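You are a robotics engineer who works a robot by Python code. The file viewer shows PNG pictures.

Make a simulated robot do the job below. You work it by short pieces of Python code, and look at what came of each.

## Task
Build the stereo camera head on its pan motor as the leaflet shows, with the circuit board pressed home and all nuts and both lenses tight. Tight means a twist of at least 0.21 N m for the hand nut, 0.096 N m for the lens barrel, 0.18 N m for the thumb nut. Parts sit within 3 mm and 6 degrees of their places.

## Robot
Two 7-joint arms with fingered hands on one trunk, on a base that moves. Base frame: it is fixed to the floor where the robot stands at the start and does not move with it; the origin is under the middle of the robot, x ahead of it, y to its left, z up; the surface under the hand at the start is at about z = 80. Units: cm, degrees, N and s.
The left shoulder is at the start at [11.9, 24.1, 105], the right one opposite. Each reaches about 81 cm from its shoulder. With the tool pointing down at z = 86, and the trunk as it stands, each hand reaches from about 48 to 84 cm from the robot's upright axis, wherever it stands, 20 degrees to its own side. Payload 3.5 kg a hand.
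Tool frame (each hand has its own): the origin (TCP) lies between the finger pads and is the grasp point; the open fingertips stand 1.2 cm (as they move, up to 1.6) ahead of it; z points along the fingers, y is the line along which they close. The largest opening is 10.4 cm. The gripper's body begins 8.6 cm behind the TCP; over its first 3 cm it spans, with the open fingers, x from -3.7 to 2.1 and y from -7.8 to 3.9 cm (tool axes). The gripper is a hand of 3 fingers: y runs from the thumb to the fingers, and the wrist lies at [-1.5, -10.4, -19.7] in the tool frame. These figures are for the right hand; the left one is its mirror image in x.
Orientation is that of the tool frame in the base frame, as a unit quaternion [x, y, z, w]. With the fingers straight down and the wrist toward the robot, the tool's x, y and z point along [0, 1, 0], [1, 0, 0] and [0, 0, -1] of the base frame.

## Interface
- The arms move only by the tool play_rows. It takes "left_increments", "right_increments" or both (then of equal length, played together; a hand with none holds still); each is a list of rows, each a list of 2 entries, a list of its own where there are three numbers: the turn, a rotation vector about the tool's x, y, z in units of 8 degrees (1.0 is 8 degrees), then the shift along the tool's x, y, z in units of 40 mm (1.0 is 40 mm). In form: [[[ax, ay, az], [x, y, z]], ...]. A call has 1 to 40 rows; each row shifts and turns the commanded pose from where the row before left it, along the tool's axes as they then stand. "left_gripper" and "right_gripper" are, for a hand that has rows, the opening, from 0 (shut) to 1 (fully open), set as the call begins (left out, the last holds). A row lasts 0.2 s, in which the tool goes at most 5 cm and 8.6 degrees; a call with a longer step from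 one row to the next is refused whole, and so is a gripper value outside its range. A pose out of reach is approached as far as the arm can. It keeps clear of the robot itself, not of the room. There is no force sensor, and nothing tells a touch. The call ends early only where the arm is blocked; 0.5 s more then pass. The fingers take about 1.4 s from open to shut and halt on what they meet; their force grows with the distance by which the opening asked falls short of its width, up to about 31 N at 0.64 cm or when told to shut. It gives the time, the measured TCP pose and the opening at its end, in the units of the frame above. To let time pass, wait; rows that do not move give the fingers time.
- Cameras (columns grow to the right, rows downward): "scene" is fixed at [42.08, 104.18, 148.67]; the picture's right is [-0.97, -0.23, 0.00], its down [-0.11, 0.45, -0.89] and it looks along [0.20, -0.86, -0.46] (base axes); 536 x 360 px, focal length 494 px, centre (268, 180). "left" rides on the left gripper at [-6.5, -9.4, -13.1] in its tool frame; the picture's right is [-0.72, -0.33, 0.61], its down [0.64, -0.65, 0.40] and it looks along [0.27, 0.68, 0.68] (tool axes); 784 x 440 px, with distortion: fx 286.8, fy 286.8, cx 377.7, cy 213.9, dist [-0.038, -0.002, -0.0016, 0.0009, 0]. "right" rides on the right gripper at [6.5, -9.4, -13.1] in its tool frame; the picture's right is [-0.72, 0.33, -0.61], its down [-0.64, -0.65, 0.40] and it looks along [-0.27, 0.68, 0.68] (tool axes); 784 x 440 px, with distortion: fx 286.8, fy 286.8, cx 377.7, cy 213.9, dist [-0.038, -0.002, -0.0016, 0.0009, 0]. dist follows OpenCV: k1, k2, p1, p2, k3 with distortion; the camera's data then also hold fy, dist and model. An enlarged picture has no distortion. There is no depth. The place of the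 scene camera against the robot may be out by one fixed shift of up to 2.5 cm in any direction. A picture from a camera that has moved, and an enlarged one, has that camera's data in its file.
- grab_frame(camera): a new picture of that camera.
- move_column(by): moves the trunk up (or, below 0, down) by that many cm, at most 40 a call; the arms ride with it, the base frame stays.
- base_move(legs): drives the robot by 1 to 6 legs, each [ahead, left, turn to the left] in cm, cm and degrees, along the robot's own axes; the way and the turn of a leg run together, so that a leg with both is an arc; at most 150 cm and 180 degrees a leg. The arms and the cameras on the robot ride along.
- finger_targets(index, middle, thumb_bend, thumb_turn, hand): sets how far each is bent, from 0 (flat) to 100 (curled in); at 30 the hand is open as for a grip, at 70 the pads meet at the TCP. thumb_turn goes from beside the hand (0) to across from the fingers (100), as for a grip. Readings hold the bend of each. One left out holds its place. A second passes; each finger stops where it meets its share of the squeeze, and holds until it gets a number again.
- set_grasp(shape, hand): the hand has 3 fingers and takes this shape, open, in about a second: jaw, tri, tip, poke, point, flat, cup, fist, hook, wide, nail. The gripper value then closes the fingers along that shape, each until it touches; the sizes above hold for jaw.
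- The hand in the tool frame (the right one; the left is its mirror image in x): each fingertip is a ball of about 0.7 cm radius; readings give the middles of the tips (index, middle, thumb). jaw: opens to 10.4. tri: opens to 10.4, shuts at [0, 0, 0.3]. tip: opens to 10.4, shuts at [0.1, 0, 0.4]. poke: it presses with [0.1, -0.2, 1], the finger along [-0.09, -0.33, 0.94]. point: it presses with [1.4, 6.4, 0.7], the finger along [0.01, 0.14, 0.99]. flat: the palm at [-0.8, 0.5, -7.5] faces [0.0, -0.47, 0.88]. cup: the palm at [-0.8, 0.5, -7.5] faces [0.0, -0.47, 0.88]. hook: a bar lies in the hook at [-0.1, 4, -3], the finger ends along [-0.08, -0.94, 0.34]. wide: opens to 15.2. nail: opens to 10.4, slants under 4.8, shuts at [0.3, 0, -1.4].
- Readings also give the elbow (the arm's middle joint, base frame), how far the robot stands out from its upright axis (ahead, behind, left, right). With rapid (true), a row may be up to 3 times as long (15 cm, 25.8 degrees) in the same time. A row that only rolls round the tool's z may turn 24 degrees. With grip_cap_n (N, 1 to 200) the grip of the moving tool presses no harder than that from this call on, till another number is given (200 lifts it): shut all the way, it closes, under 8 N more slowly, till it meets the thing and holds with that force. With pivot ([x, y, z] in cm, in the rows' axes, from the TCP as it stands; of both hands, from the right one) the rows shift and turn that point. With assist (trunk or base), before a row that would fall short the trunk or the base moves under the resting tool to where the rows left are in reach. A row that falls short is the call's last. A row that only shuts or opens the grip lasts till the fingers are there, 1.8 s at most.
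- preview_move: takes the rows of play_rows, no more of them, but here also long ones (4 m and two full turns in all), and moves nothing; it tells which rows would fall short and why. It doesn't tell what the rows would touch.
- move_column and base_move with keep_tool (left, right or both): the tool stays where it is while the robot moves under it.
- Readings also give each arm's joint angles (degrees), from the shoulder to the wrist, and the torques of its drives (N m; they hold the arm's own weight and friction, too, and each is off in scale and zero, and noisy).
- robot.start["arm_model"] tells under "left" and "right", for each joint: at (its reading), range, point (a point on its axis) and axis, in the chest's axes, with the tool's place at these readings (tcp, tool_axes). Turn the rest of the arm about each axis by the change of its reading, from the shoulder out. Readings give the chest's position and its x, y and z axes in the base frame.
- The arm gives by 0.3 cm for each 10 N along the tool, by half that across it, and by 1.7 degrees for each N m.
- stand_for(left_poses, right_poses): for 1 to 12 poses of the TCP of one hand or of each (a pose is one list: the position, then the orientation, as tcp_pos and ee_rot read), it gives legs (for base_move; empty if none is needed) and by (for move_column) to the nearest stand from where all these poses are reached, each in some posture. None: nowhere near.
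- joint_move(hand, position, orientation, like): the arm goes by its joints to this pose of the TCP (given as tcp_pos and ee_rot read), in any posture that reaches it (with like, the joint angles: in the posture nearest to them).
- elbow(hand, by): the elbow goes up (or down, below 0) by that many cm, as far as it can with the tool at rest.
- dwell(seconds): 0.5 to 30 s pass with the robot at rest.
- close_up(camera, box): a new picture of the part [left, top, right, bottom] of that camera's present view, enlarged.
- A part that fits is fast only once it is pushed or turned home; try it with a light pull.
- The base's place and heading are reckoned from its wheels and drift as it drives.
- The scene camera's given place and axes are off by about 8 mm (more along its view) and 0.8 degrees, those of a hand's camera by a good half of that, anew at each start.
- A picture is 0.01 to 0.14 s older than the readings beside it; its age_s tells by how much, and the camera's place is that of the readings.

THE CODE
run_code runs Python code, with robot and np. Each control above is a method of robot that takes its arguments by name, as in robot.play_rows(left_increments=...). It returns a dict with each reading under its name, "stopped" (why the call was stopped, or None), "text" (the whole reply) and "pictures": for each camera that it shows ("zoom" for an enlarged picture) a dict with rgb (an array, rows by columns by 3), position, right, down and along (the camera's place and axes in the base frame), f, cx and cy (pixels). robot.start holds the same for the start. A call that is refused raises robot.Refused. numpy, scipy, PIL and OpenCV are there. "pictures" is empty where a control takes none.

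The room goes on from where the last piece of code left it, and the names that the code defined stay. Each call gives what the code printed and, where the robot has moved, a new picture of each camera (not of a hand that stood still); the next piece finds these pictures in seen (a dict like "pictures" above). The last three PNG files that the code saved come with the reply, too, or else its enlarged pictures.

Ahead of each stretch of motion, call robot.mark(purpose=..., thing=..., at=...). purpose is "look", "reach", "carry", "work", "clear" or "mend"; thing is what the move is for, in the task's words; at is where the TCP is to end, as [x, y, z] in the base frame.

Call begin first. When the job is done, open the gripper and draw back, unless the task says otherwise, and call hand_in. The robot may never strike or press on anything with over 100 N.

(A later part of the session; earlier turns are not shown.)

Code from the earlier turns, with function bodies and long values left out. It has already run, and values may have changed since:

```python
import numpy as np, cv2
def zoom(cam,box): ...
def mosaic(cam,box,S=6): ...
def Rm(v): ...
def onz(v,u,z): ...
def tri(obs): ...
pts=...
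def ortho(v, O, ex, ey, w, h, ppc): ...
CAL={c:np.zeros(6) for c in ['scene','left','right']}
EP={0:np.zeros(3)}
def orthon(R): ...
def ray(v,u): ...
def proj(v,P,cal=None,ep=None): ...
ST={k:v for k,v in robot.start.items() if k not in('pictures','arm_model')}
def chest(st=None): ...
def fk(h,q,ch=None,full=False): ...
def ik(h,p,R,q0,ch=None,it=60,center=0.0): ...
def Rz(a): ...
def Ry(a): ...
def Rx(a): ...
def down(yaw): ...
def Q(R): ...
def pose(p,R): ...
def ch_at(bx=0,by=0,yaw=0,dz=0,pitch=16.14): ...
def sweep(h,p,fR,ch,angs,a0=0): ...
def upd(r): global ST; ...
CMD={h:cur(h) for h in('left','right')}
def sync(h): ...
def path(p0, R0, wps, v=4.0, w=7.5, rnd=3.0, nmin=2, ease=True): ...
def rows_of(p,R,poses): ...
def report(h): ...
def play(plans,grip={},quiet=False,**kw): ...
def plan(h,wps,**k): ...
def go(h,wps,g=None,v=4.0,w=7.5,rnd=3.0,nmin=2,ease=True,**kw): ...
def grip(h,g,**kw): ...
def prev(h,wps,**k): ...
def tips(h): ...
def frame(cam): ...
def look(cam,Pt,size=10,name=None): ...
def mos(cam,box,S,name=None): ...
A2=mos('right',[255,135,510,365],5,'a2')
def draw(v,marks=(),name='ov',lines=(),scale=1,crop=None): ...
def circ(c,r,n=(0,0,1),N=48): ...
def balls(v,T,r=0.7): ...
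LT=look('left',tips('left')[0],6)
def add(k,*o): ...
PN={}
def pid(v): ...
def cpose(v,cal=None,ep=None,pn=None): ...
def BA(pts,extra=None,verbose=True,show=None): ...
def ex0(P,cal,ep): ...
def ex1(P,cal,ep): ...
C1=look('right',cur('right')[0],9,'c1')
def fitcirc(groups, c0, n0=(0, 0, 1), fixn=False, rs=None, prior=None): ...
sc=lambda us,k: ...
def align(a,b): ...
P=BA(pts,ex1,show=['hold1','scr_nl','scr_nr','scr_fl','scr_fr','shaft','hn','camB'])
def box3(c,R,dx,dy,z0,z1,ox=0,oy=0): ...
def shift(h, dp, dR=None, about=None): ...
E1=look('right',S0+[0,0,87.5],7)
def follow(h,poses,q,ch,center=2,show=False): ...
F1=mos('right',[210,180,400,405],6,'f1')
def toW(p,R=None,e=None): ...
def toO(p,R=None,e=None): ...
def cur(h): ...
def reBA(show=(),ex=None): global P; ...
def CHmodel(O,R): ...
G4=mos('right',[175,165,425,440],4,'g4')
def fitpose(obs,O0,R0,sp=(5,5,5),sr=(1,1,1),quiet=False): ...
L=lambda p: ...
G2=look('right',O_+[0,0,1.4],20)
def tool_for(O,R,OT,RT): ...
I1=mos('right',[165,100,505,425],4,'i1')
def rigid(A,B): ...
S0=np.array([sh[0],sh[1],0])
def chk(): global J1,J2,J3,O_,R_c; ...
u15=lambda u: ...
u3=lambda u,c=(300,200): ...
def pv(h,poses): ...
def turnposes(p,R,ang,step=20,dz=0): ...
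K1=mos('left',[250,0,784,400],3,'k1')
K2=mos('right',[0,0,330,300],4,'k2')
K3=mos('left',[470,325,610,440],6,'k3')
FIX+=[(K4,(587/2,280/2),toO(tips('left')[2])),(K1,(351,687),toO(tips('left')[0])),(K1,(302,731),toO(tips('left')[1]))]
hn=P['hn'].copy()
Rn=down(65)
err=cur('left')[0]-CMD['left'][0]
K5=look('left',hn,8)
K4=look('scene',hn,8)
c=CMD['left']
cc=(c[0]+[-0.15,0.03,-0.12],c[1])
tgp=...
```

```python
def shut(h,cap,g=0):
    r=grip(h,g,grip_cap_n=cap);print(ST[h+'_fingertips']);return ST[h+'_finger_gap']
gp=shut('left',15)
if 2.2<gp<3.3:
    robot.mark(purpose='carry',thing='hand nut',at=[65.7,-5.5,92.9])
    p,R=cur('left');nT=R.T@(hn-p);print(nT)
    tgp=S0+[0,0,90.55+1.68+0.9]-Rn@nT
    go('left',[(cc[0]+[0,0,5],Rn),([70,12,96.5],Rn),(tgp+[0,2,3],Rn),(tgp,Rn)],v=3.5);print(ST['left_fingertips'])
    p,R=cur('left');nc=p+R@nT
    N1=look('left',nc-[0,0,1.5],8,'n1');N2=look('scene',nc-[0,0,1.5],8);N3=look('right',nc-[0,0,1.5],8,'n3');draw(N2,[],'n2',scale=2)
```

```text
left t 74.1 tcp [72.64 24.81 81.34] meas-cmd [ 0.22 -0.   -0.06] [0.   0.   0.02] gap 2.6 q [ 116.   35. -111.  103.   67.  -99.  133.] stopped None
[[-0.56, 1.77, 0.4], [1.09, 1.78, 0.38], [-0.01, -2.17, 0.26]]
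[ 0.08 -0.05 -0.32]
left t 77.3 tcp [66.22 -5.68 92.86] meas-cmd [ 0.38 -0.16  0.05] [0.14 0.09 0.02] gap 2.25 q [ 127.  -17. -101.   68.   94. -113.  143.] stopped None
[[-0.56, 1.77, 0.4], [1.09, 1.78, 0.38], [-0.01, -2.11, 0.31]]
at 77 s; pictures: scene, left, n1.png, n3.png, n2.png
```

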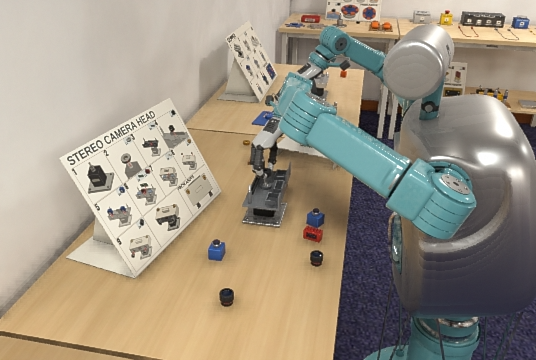

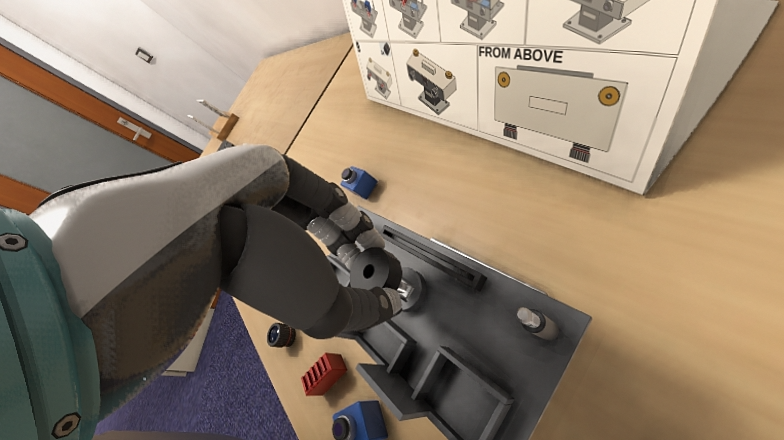

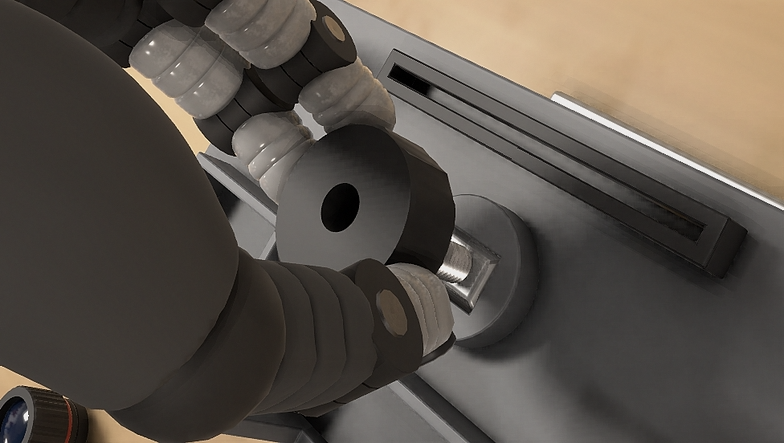

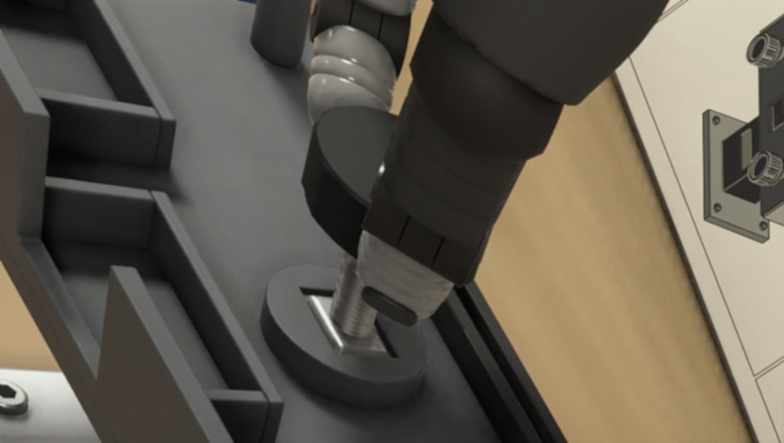

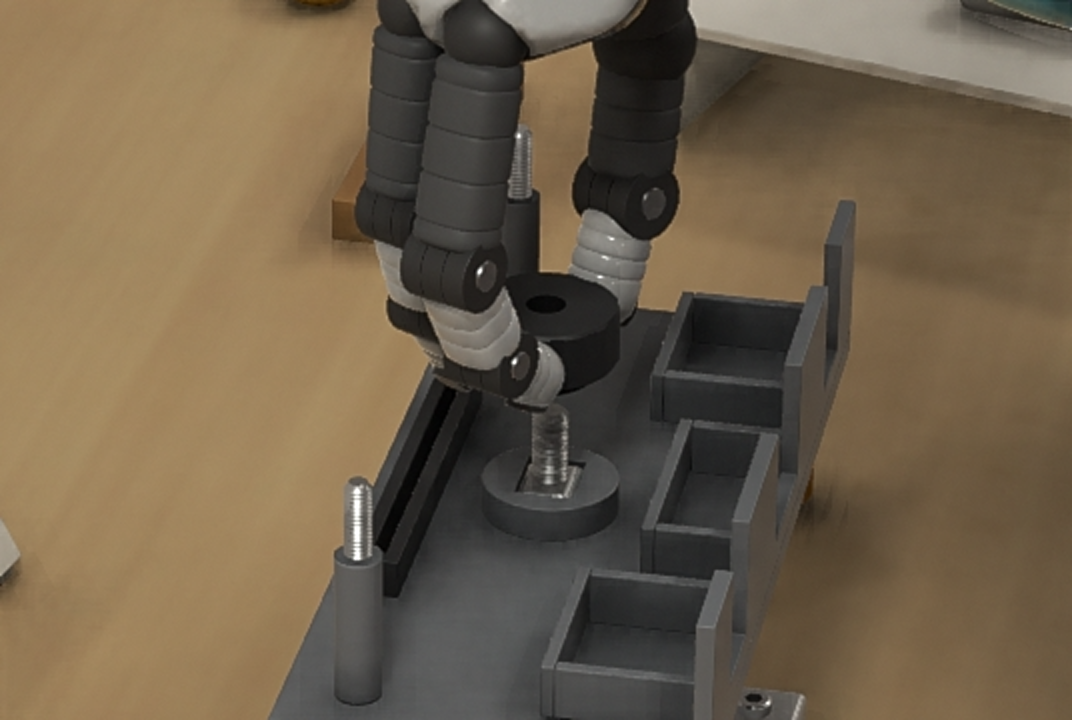

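```python
N4=mos('left',[330,0,700,440],3,'n4');N5=mos('left',[335,235,415,305],6);draw(N5,[],'n5',scale=2)
```

```text
at 77 s; pictures: n4.png, n5.png
```

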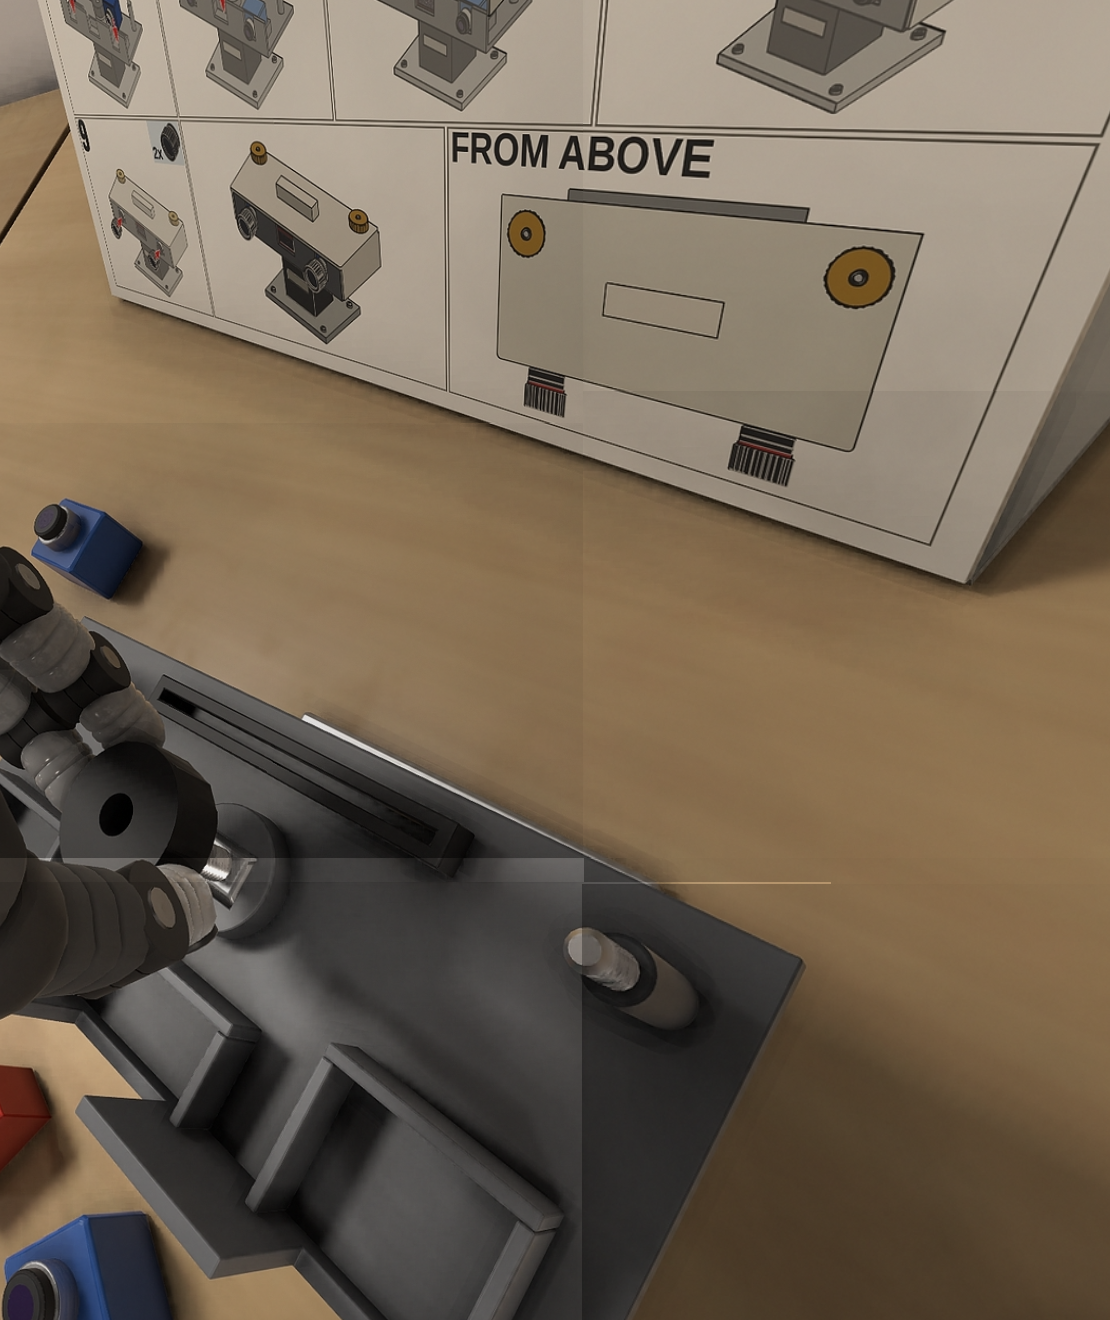

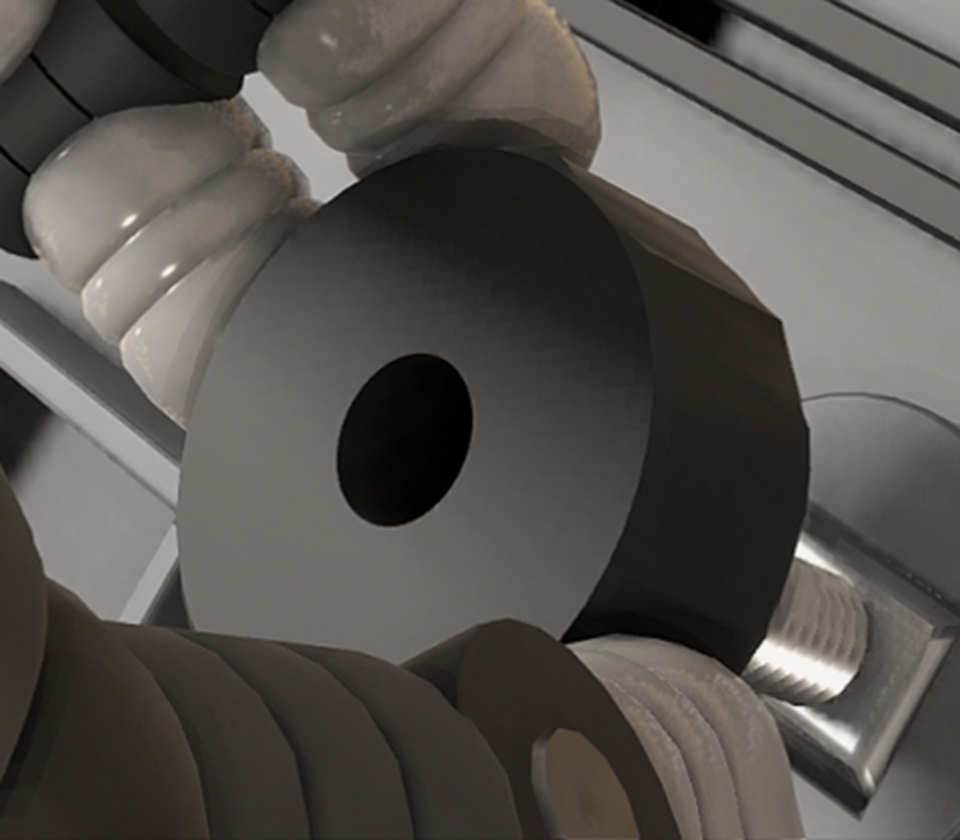

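```python
add('tA',(N4,(526,233)));add('tB',(N4,(858,277)));add('g7',(N4,(931,544)));add('g3',(N4,(448,391)));add('g2',(N4,(214,317)));add('g1',(N4,(180,119)));add('camB',(N4,(45,521)))
add('pB',(N4,(583,947)),(K2,(1106,404)),(N2,(523/2,129/2)));add('pA',(N2,(358/2,482/2)));add('rB',(N4,(803,962)),(K2,(1111,557)))
add('w3b',(N4,(216,1278)),(K2,(707,346)));pts.pop('w3b')
reBA(['pB','rB','shaft'])
for i,n in list(PN.items())[-3:]: print(i[0],n[:3],np.degrees(n[3:]))
ctr=np.mean([P[k] for k in['scr_nl','scr_nr','scr_fl','scr_fr']],0);sh=(ctr+P['shaft'])/2;S0=np.array([sh[0],sh[1],0]);print(S0)
c,n,r_=fitcirc([(N5,sc([(337,455),(360,385),(420,353),(472,415),(445,495),(388,526)],2),0,0),(N5,sc([(178,530),(200,375),(320,205),(480,146),(600,215),(654,380),(630,525),(580,615)],2),1,0),
 (N2,sc([(526,304),(566,304),(546,296),(546,311)],2),0,0),(N2,sc([(620,310),(550,272),(550,337),(590,330)],2),1,0)],nc,rs=[0.42,1.52])
p,R=cur('left');print(R.T@(c-p),R.T@n)
m=[circ(c,1.52,n),circ(c-1.65*n,1.52,n),circ(c,.42,n),circ(S0+[0,0,90.55],.35),circ(S0+[0,0,88.8],.4)]
draw(N5,[],'n5',m,scale=2);draw(N2,[],'n2',m,scale=4,crop=[700,400,1500,1200]);draw(N3,[],'n3',m);
```

```text
cost 72.56803898465529
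scene [ 0.26 -1.14 -1.93] [ 0.31 -0.99  0.65]
left [ 0.51 -0.12 -0.16] [ 0.2  -0.15  0.09]
right [ 0.28 -0.39 -1.05] [-0.17 -0.52 -0.34]
ep 1 [ 0.05 -0.13] -0.050124946825553594
shaft [65.73 -5.49 90.56] [0.01 0.06 0.04 0.02 0.03 0.04]
pB [ 68.38 -14.    93.11] [0.05 0.03 0.03]
rB [ 70.   -15.35  88.14] [0. 0.]
left [ 0.04 -0.04  0.04] [-0.01 -0.06  0.01]
right [0.01 0.   0.  ] [-0.03 -0.04  0.02]
left [-0.01  0.01 -0.01] [ 0.11 -0.01 -0.04]
[65.73 -5.5   0.  ]
c [65.91 -5.71 93.05] n [-0.01 -0.01  1.  ] tilt 0.8 r [0.43 1.53] rms 0.016
[ 0.26 -0.16 -0.19] [ 0.01 -0.01 -1.  ]
at 77 s; pictures: n5.png, n2.png, n3.png
```

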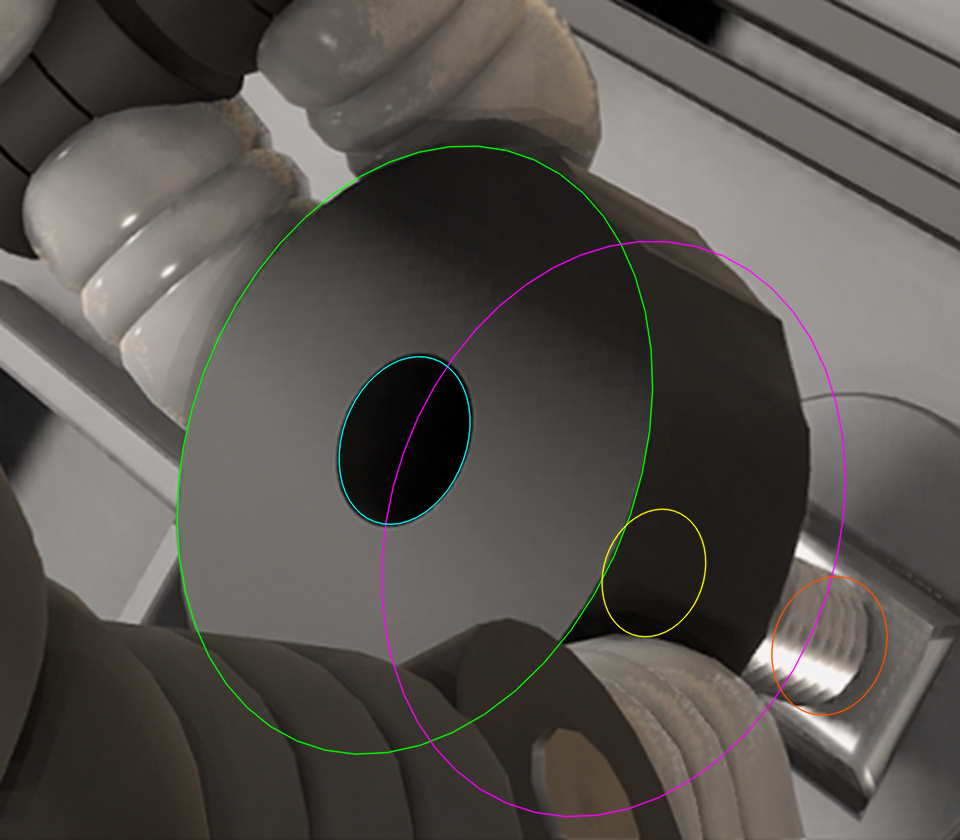

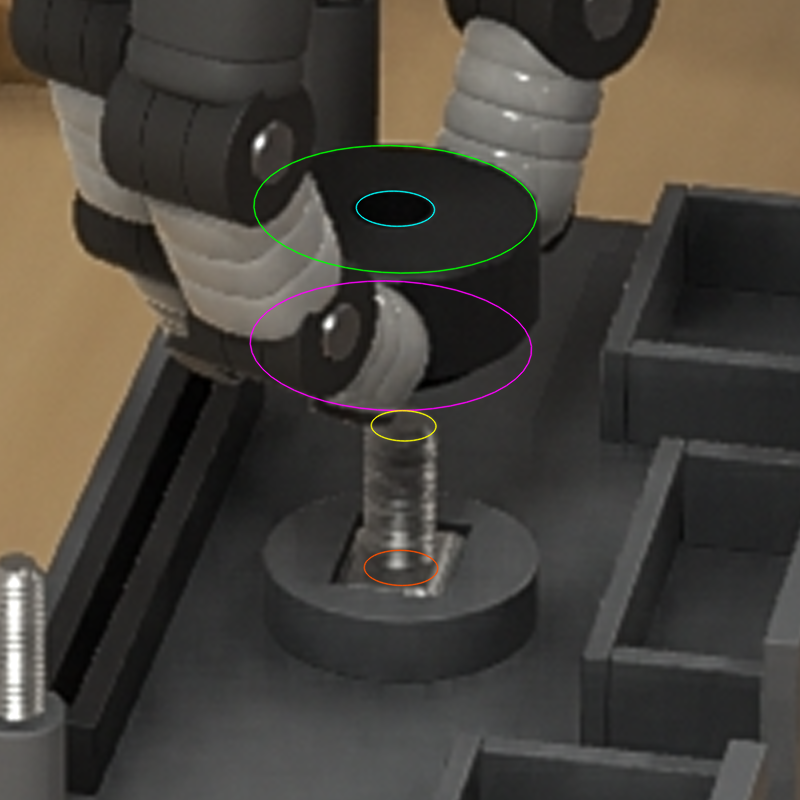

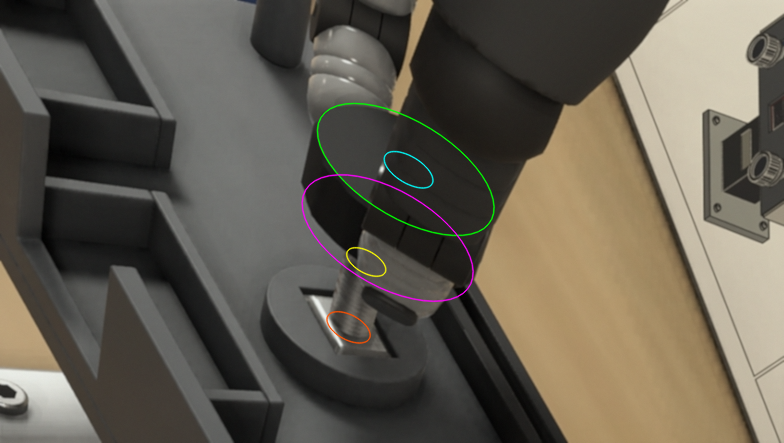

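```python
p,R=cur('left');nT=R.T@(c-p);nN=R.T@n
a=shift('left',[S0[0]-c[0],S0[1]-c[1],-0.3]);b=(a[0]+[0,0,-0.35],a[1])
go('left',[a,b],v=0.3,rnd=0.05)
def nutview(h='left',r=1.52,H=1.35,ax=None,ztip=90.55):
    global N1,N2,N3,nc
    ax=S0 if ax is None else ax
    p,R=cur(h);nc=p+R@nT;print('nut top',nc,'tq',ST[h+'_joint torques'],ST[h+'_fingertips'])
    oth='right' if h=='left' else 'left'
    N1=look(h,nc-[0,0,.8],5);N2=look('scene',nc-[0,0,.8],7);N3=look(oth,nc-[0,0,.8],6)
    m=[circ(nc,r),circ(nc-[0,0,H],r),circ(nc,.42),circ(ax+[0,0,ztip],.35)]
    draw(N1,[],'n1',m,scale=1.5);draw(N2,[],'n2',m,scale=4,crop=[600,350,1550,1150]);draw(N3,[],'n3',m,scale=1.5)
nutview()
```

```text
left t 78.4 tcp [65.89 -5.37 92.21] meas-cmd [ 0.23 -0.07  0.05] [0.   0.   0.02] gap 2.33 q [ 127.  -16. -102.   70.   94. -112.  145.] stopped None
nut top [65.58 -5.4  92.4 ] tq [10.92, 4.02, 4.71, -1.51, -0.53, -0.48, 0.03] [[-0.56, 1.77, 0.4], [1.09, 1.78, 0.38], [-0.01, -2.11, 0.31]]
at 78 s; pictures: scene, left, n1.png, n2.png, n3.png
```

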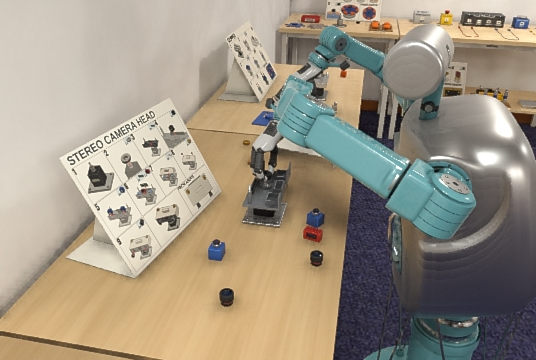

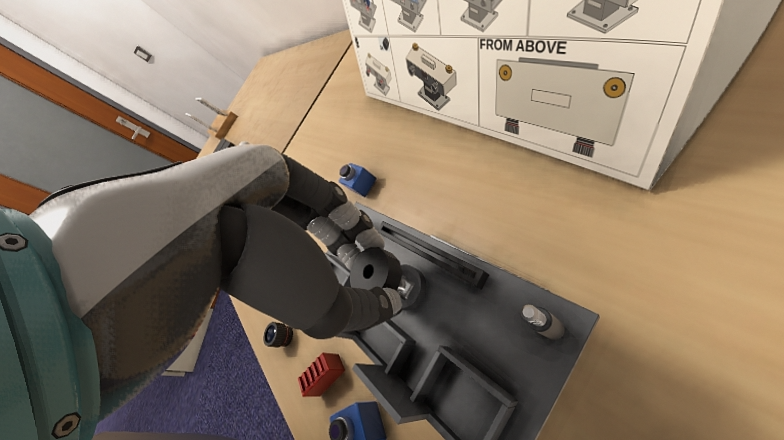

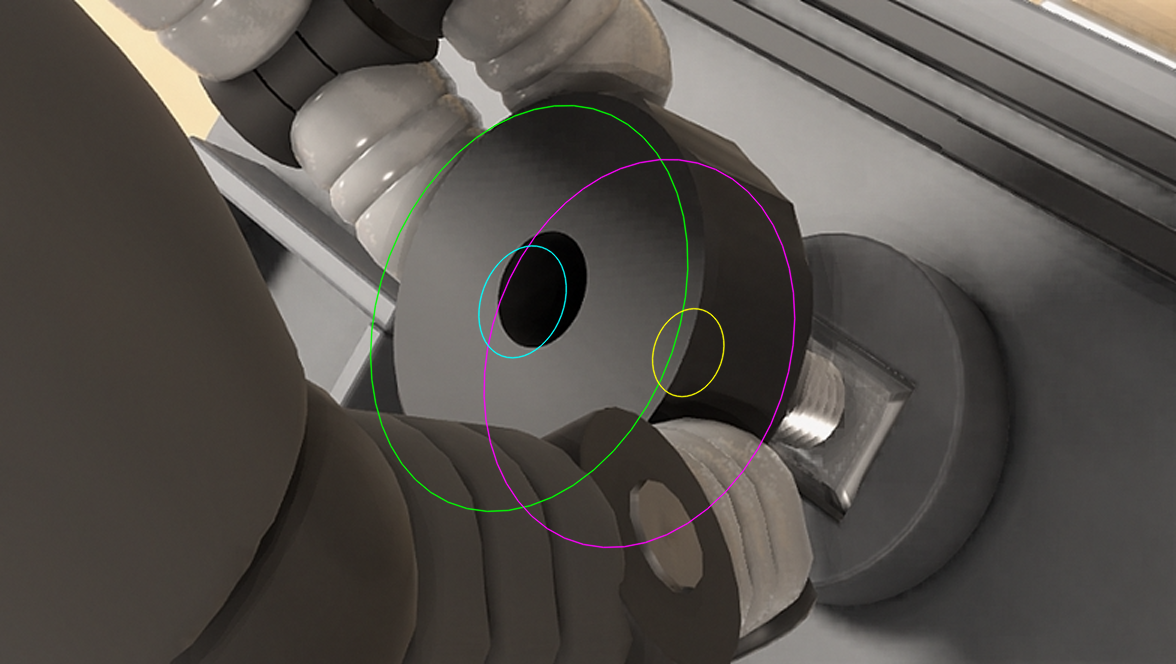

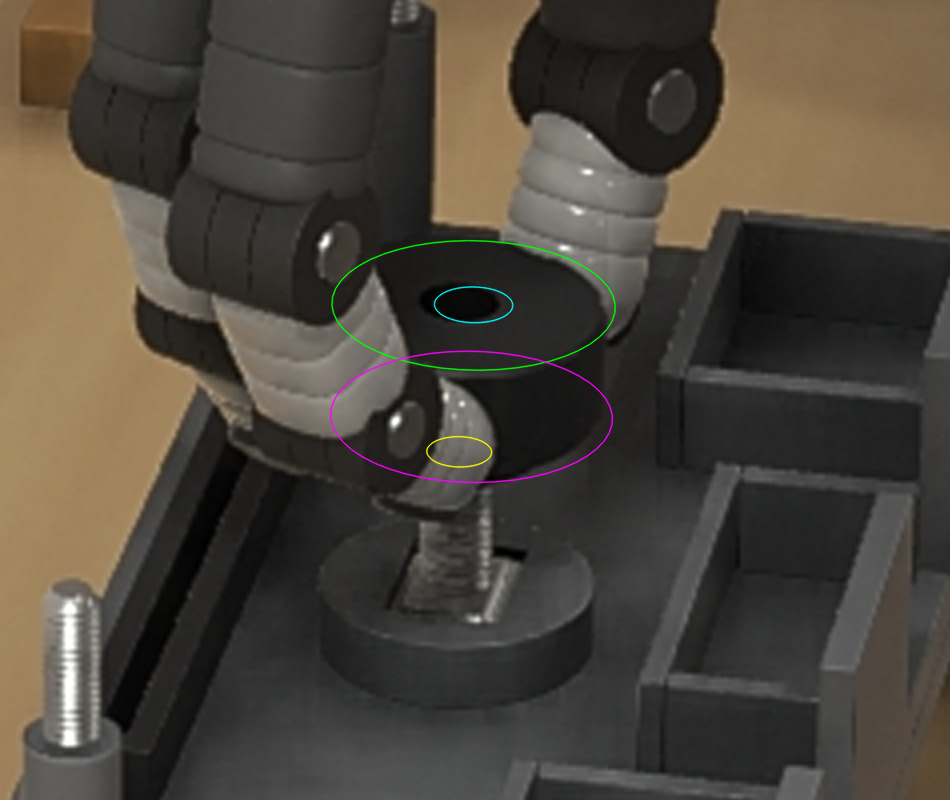

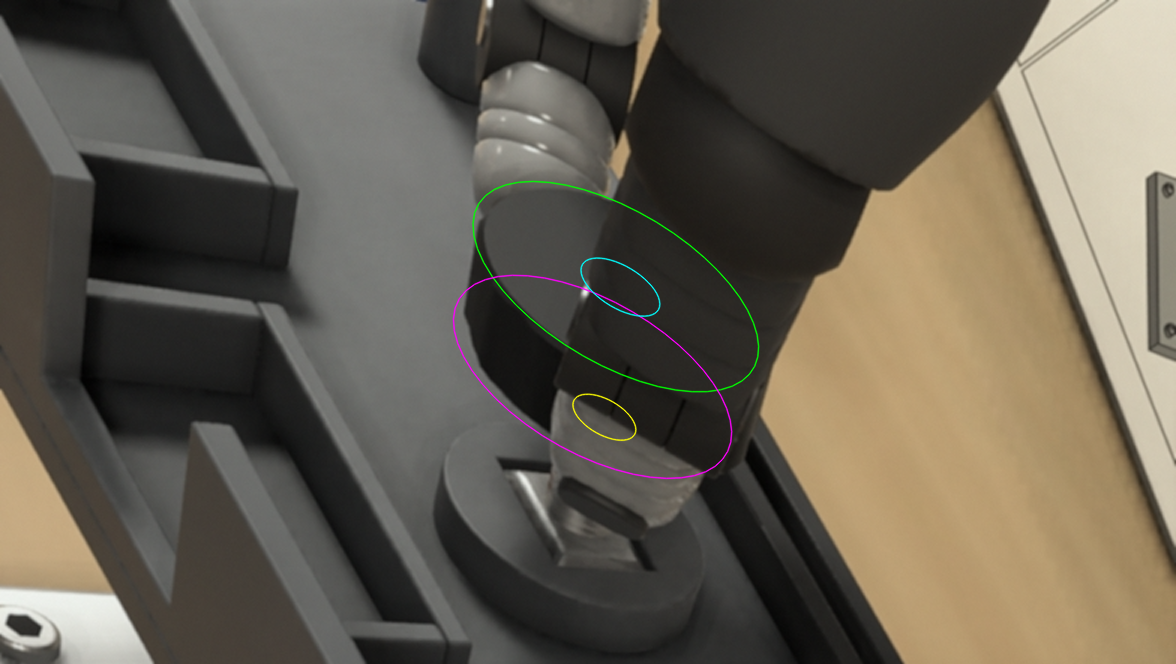

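```python
r=robot.grab_frame(camera='left');print([k for k in r.keys()]);print(r['text'])
for v in [N5,N1,r['pictures']['left'],K5,K1,LT]:
    if 'tool' in v: p,R=toO(*v['tool'],e=EP[v['ep']])
    else: p,R=toO(*cur('left'))
    print(R.T@(np.array(v['position'])-p),(R.T@np.array(v['along'])).round(4),v.get('age_s'))
for v in [J1,I1,G2,G4,F1,A2]:
    p,R=toO(*v['tool'],e=EP[v['ep']]);print(R.T@(np.array(v['position'])-p),(R.T@np.array(v['along'])).round(4),v.get('age_s'))
```

```text
['stopped', 'text', 'taken', 'pictures']
taken
[ -6.39  -9.5  -13.03] [0.27 0.68 0.68] None
[ -6.56  -9.47 -12.92] [0.27 0.68 0.68] 0.023
[ -6.56  -9.47 -12.92] [0.27 0.68 0.68] 0.023
[ -6.45  -9.55 -12.9 ] [0.27 0.68 0.68] 0.017
[ -6.7   -9.3  -12.96] [0.27 0.68 0.68] None
[ -6.5   -9.52 -13.06] [0.27 0.68 0.68] 0.033
[  6.36  -9.35 -13.18] [-0.27  0.68  0.68] 0.036
[  6.62  -9.26 -12.98] [-0.27  0.68  0.68] None
[  6.51  -9.35 -12.93] [-0.27  0.69  0.68] 0.016
[  6.36  -9.34 -13.1 ] [-0.27  0.68  0.68] None
[  6.46  -9.28 -13.15] [-0.27  0.68  0.68] None
[  6.38  -9.25 -13.02] [-0.27  0.68  0.68] None
at 78 s; pictures: none, as the robot has not moved
```

```python
CT={'left':np.array([-6.5,-9.44,-13.05]),'right':np.array([6.45,-9.33,-13.07])}
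def vtool(v):
    # tool pose that belongs to a hand picture (with its refinements)
    o,R=cpose(v);c=CAL[v['cam']];R0=cv2.Rodrigues(c[3:])[0].T@R;o0=o-R0.T@c[:3]
    Rt=R0.T@RCT[v['cam']];return o0-Rt@CT[v['cam']],Rt
RCT={}
for h,vs in dict(left=[N5,N1,K5,K1,LT],right=[J1,I1,G2,G4,F1,A2,E1,C1]).items():
    RCT[h]=orthon(np.mean([orthon(Rm(v))@toO(*v['tool'],e=EP[v['ep']])[1] for v in vs],0))
p,R=vtool(N5);nT=R.T@(c-p);print(nT)
def nutview(h='left',r=1.52,H=1.35,ax=None,ztip=90.55):
    global N1,N2,N3,nc
    ax=S0 if ax is None else ax
    oth='right' if h=='left' else 'left'
    p,R=vtool(frame(h));nc=p+R@nT;p2,R2_=cur(h);print('nut top',nc,p2+R2_@nT,CMD[h][0]+CMD[h][1]@nT,'tq',ST[h+'_joint torques'],ST[h+'_fingertips'])
    N1=look(h,nc-[0,0,.8],5);N2=look('scene',nc-[0,0,.8],7);N3=look(oth,nc-[0,0,.8],6)
    m=[circ(nc,r),circ(nc-[0,0,H],r),circ(nc,.42),circ(ax+[0,0,ztip],.35)]
    draw(N1,[],'n1',m,scale=1.5);draw(N2,[],'n2',m,scale=4,crop=[600,350,1550,1150]);draw(N3,[],'n3',m,scale=1.5)
go('left',[(CMD['left'][0]+[0,0,-0.6],None)],v=0.2,ease=False)
nutview()
```

```text
[ 0.17 -0.11 -0.24]
left t 79.5 tcp [65.85 -5.46 91.5 ] meas-cmd [ 0.19 -0.16 -0.06] [0.   0.   0.02] gap 2.33 q [ 126.  -16. -102.   70.   94. -112.  145.] stopped None
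nut top [65.69 -5.47 91.85] [65.65 -5.49 91.74] [65.46 -5.33 91.8 ] tq [10.96, 3.04, 4.45, -1.43, -0.6, -0.55, 0.04] [[-0.59, 1.86, 0.26], [1.09, 1.78, 0.38], [-0.01, -2.11, 0.31]]
at 80 s; pictures: scene, left, n1.png, n2.png, n3.png
```

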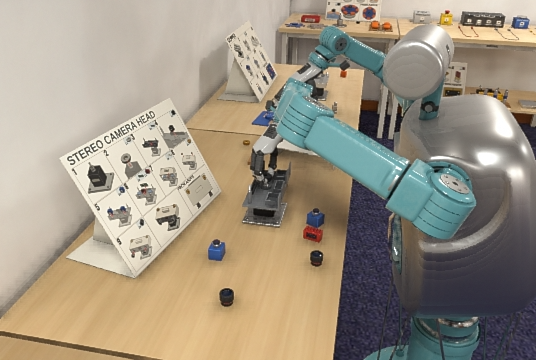

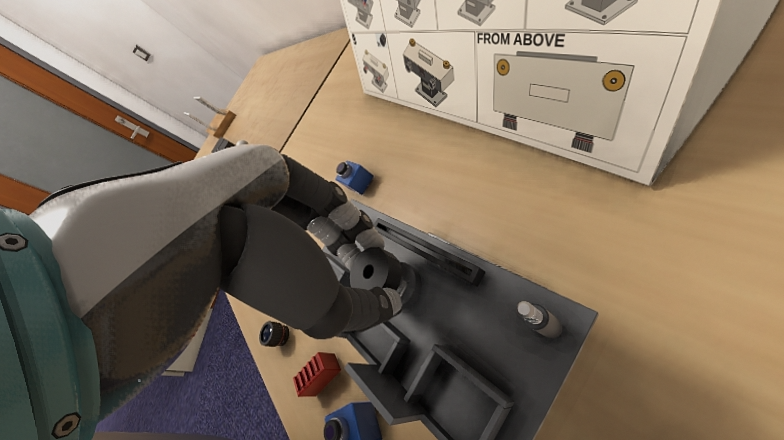

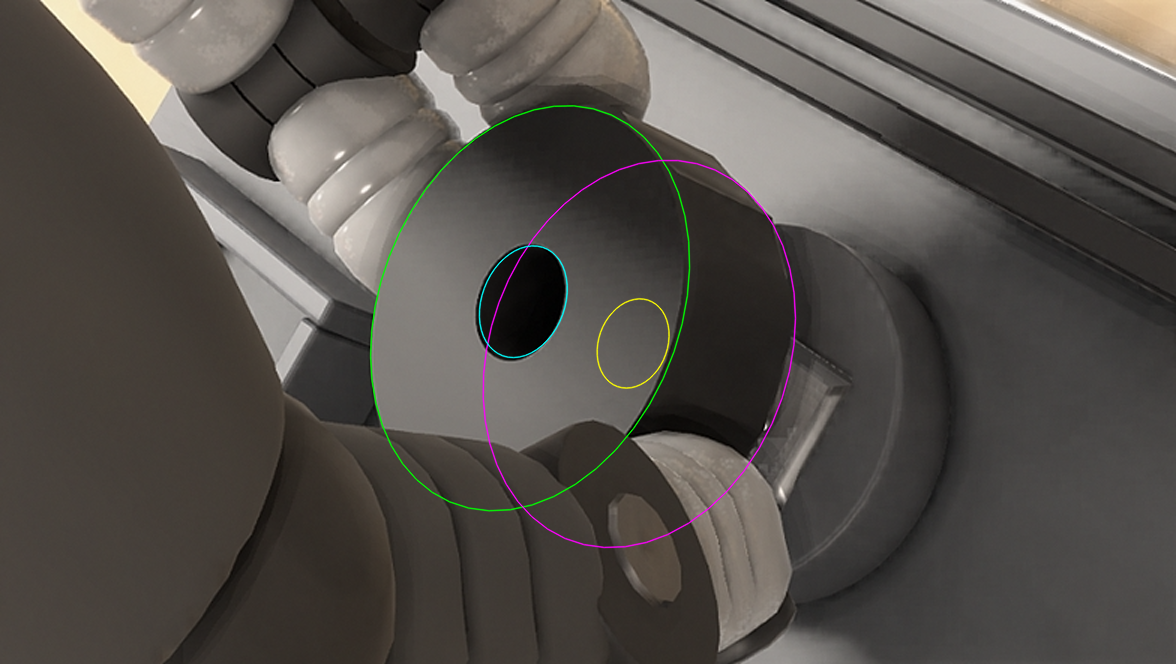

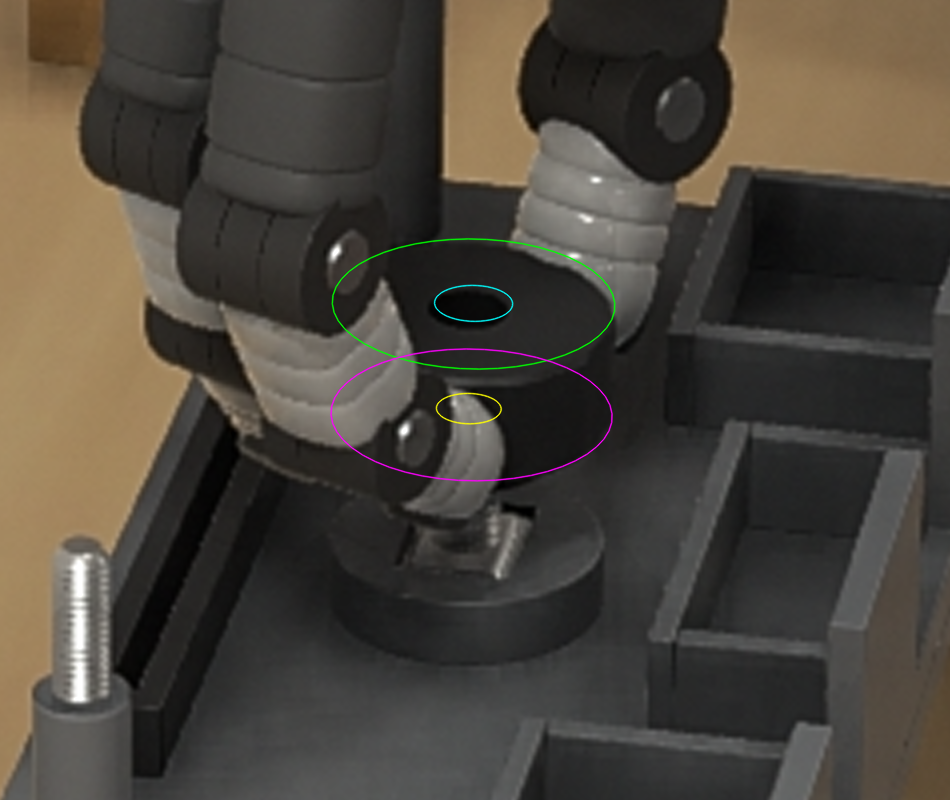

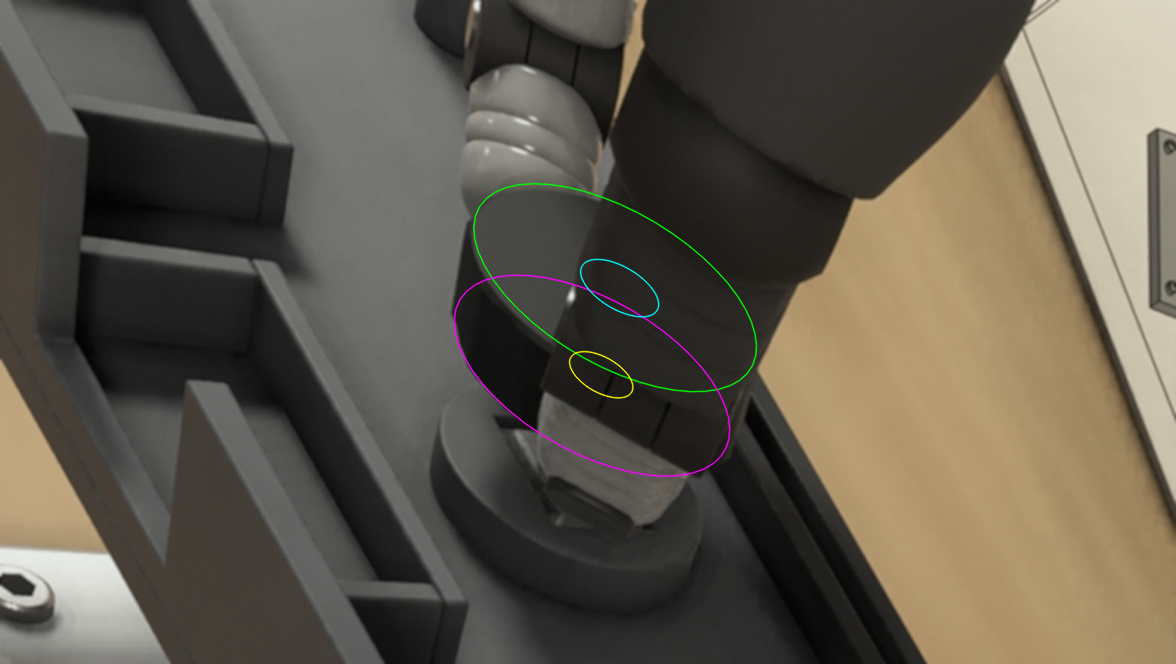

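```python
go('left',[(CMD['left'][0]+[0,0,-0.6],None)],v=0.2,ease=False)
nutview()
```

```text
left t 80.6 tcp [65.95 -5.51 90.91] meas-cmd [ 0.29 -0.21 -0.05] [0.   0.   0.02] gap 2.33 q [ 123.  -16.  -99.   71.   90. -114.  146.] stopped None
nut top [65.72 -5.44 91.23] [65.75 -5.54 91.15] [65.46 -5.33 91.2 ] tq [12.0, 4.1, 4.5, -1.16, -0.51, -0.94, 0.05] [[-0.53, 1.64, 0.25], [1.09, 1.78, 0.38], [-0.01, -2.11, 0.31]]
at 81 s; pictures: scene, left, n1.png, n2.png, n3.png
```

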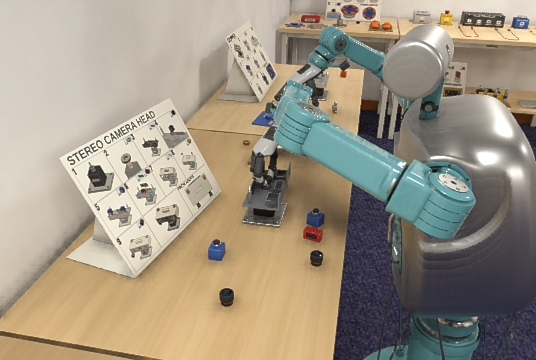

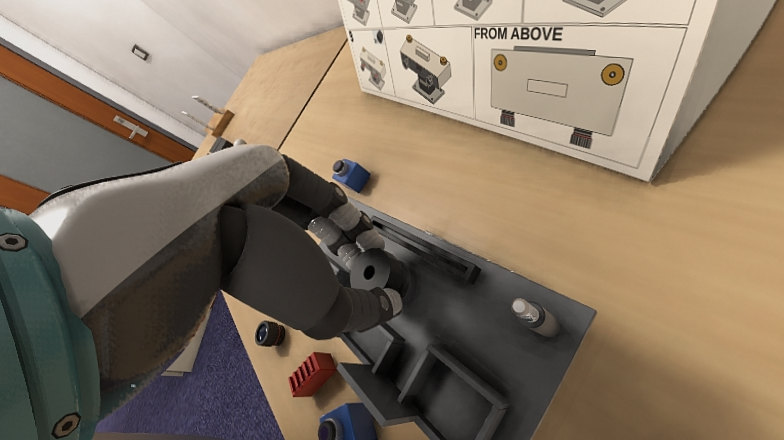

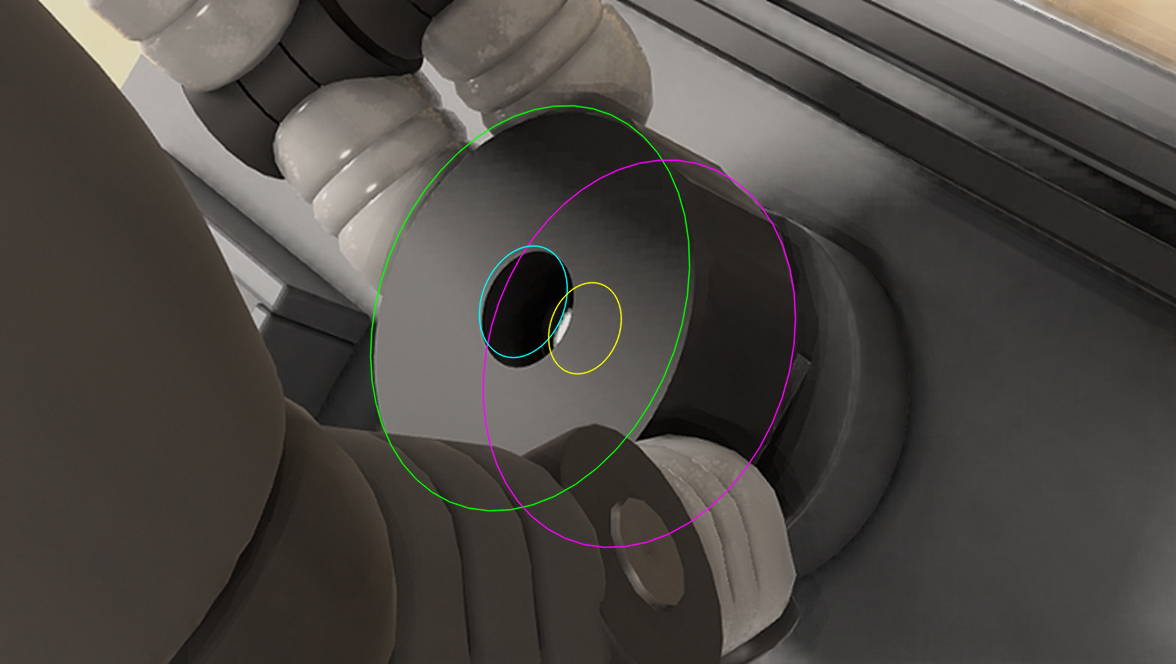

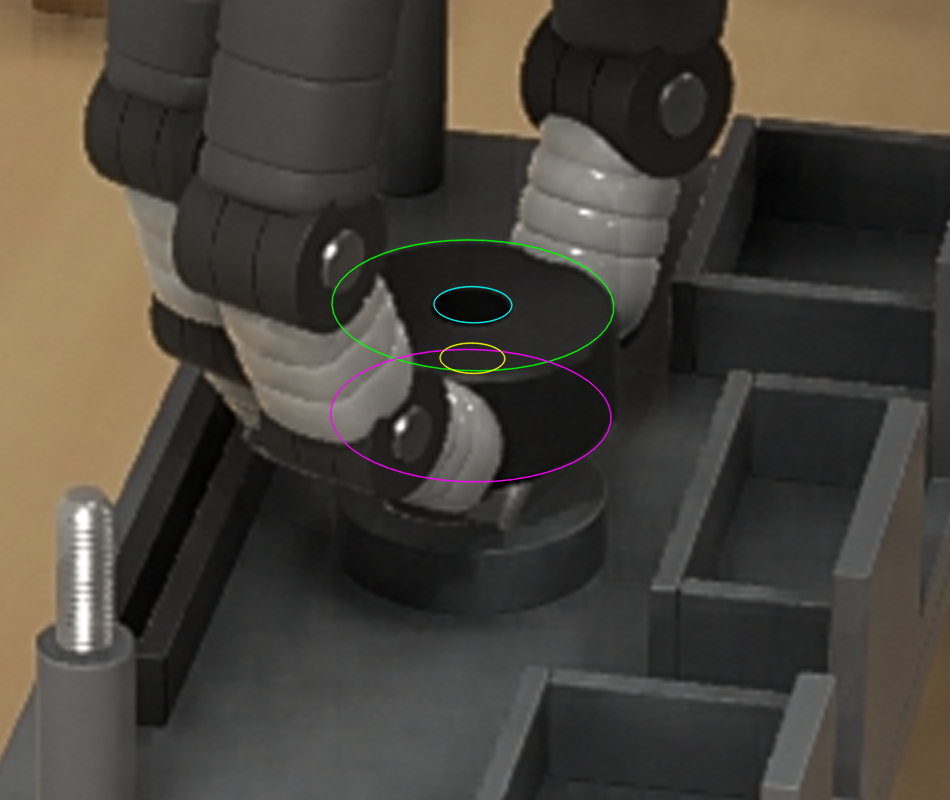

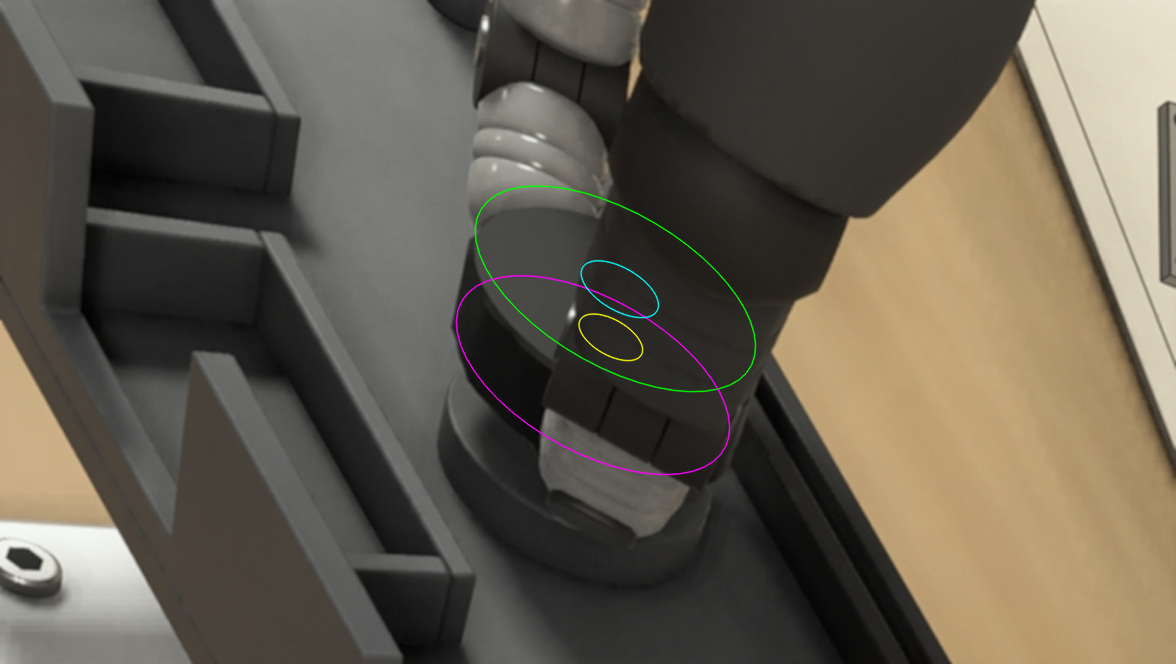

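```python
go('left',[(CMD['left'][0]+[0,0,-0.45],None)],v=0.2,ease=False)
nutview()
```

```text
left t 81.6 tcp [65.79 -5.44 90.82] meas-cmd [ 0.13 -0.14  0.31] [-0.05 -0.22 -0.09] gap 2.38 q [ 123.  -16.  -99.   71.   90. -114.  146.] stopped None
nut top [65.65 -5.51 90.98] [65.58 -5.47 91.06] [65.46 -5.33 90.75] tq [8.57, 3.58, 3.09, -0.23, 0.01, -0.68, -0.04] [[-0.53, 1.64, 0.25], [1.06, 1.61, 0.31], [-0.01, -2.11, 0.31]]
at 82 s; pictures: scene, n1.png, n2.png, n3.png
```

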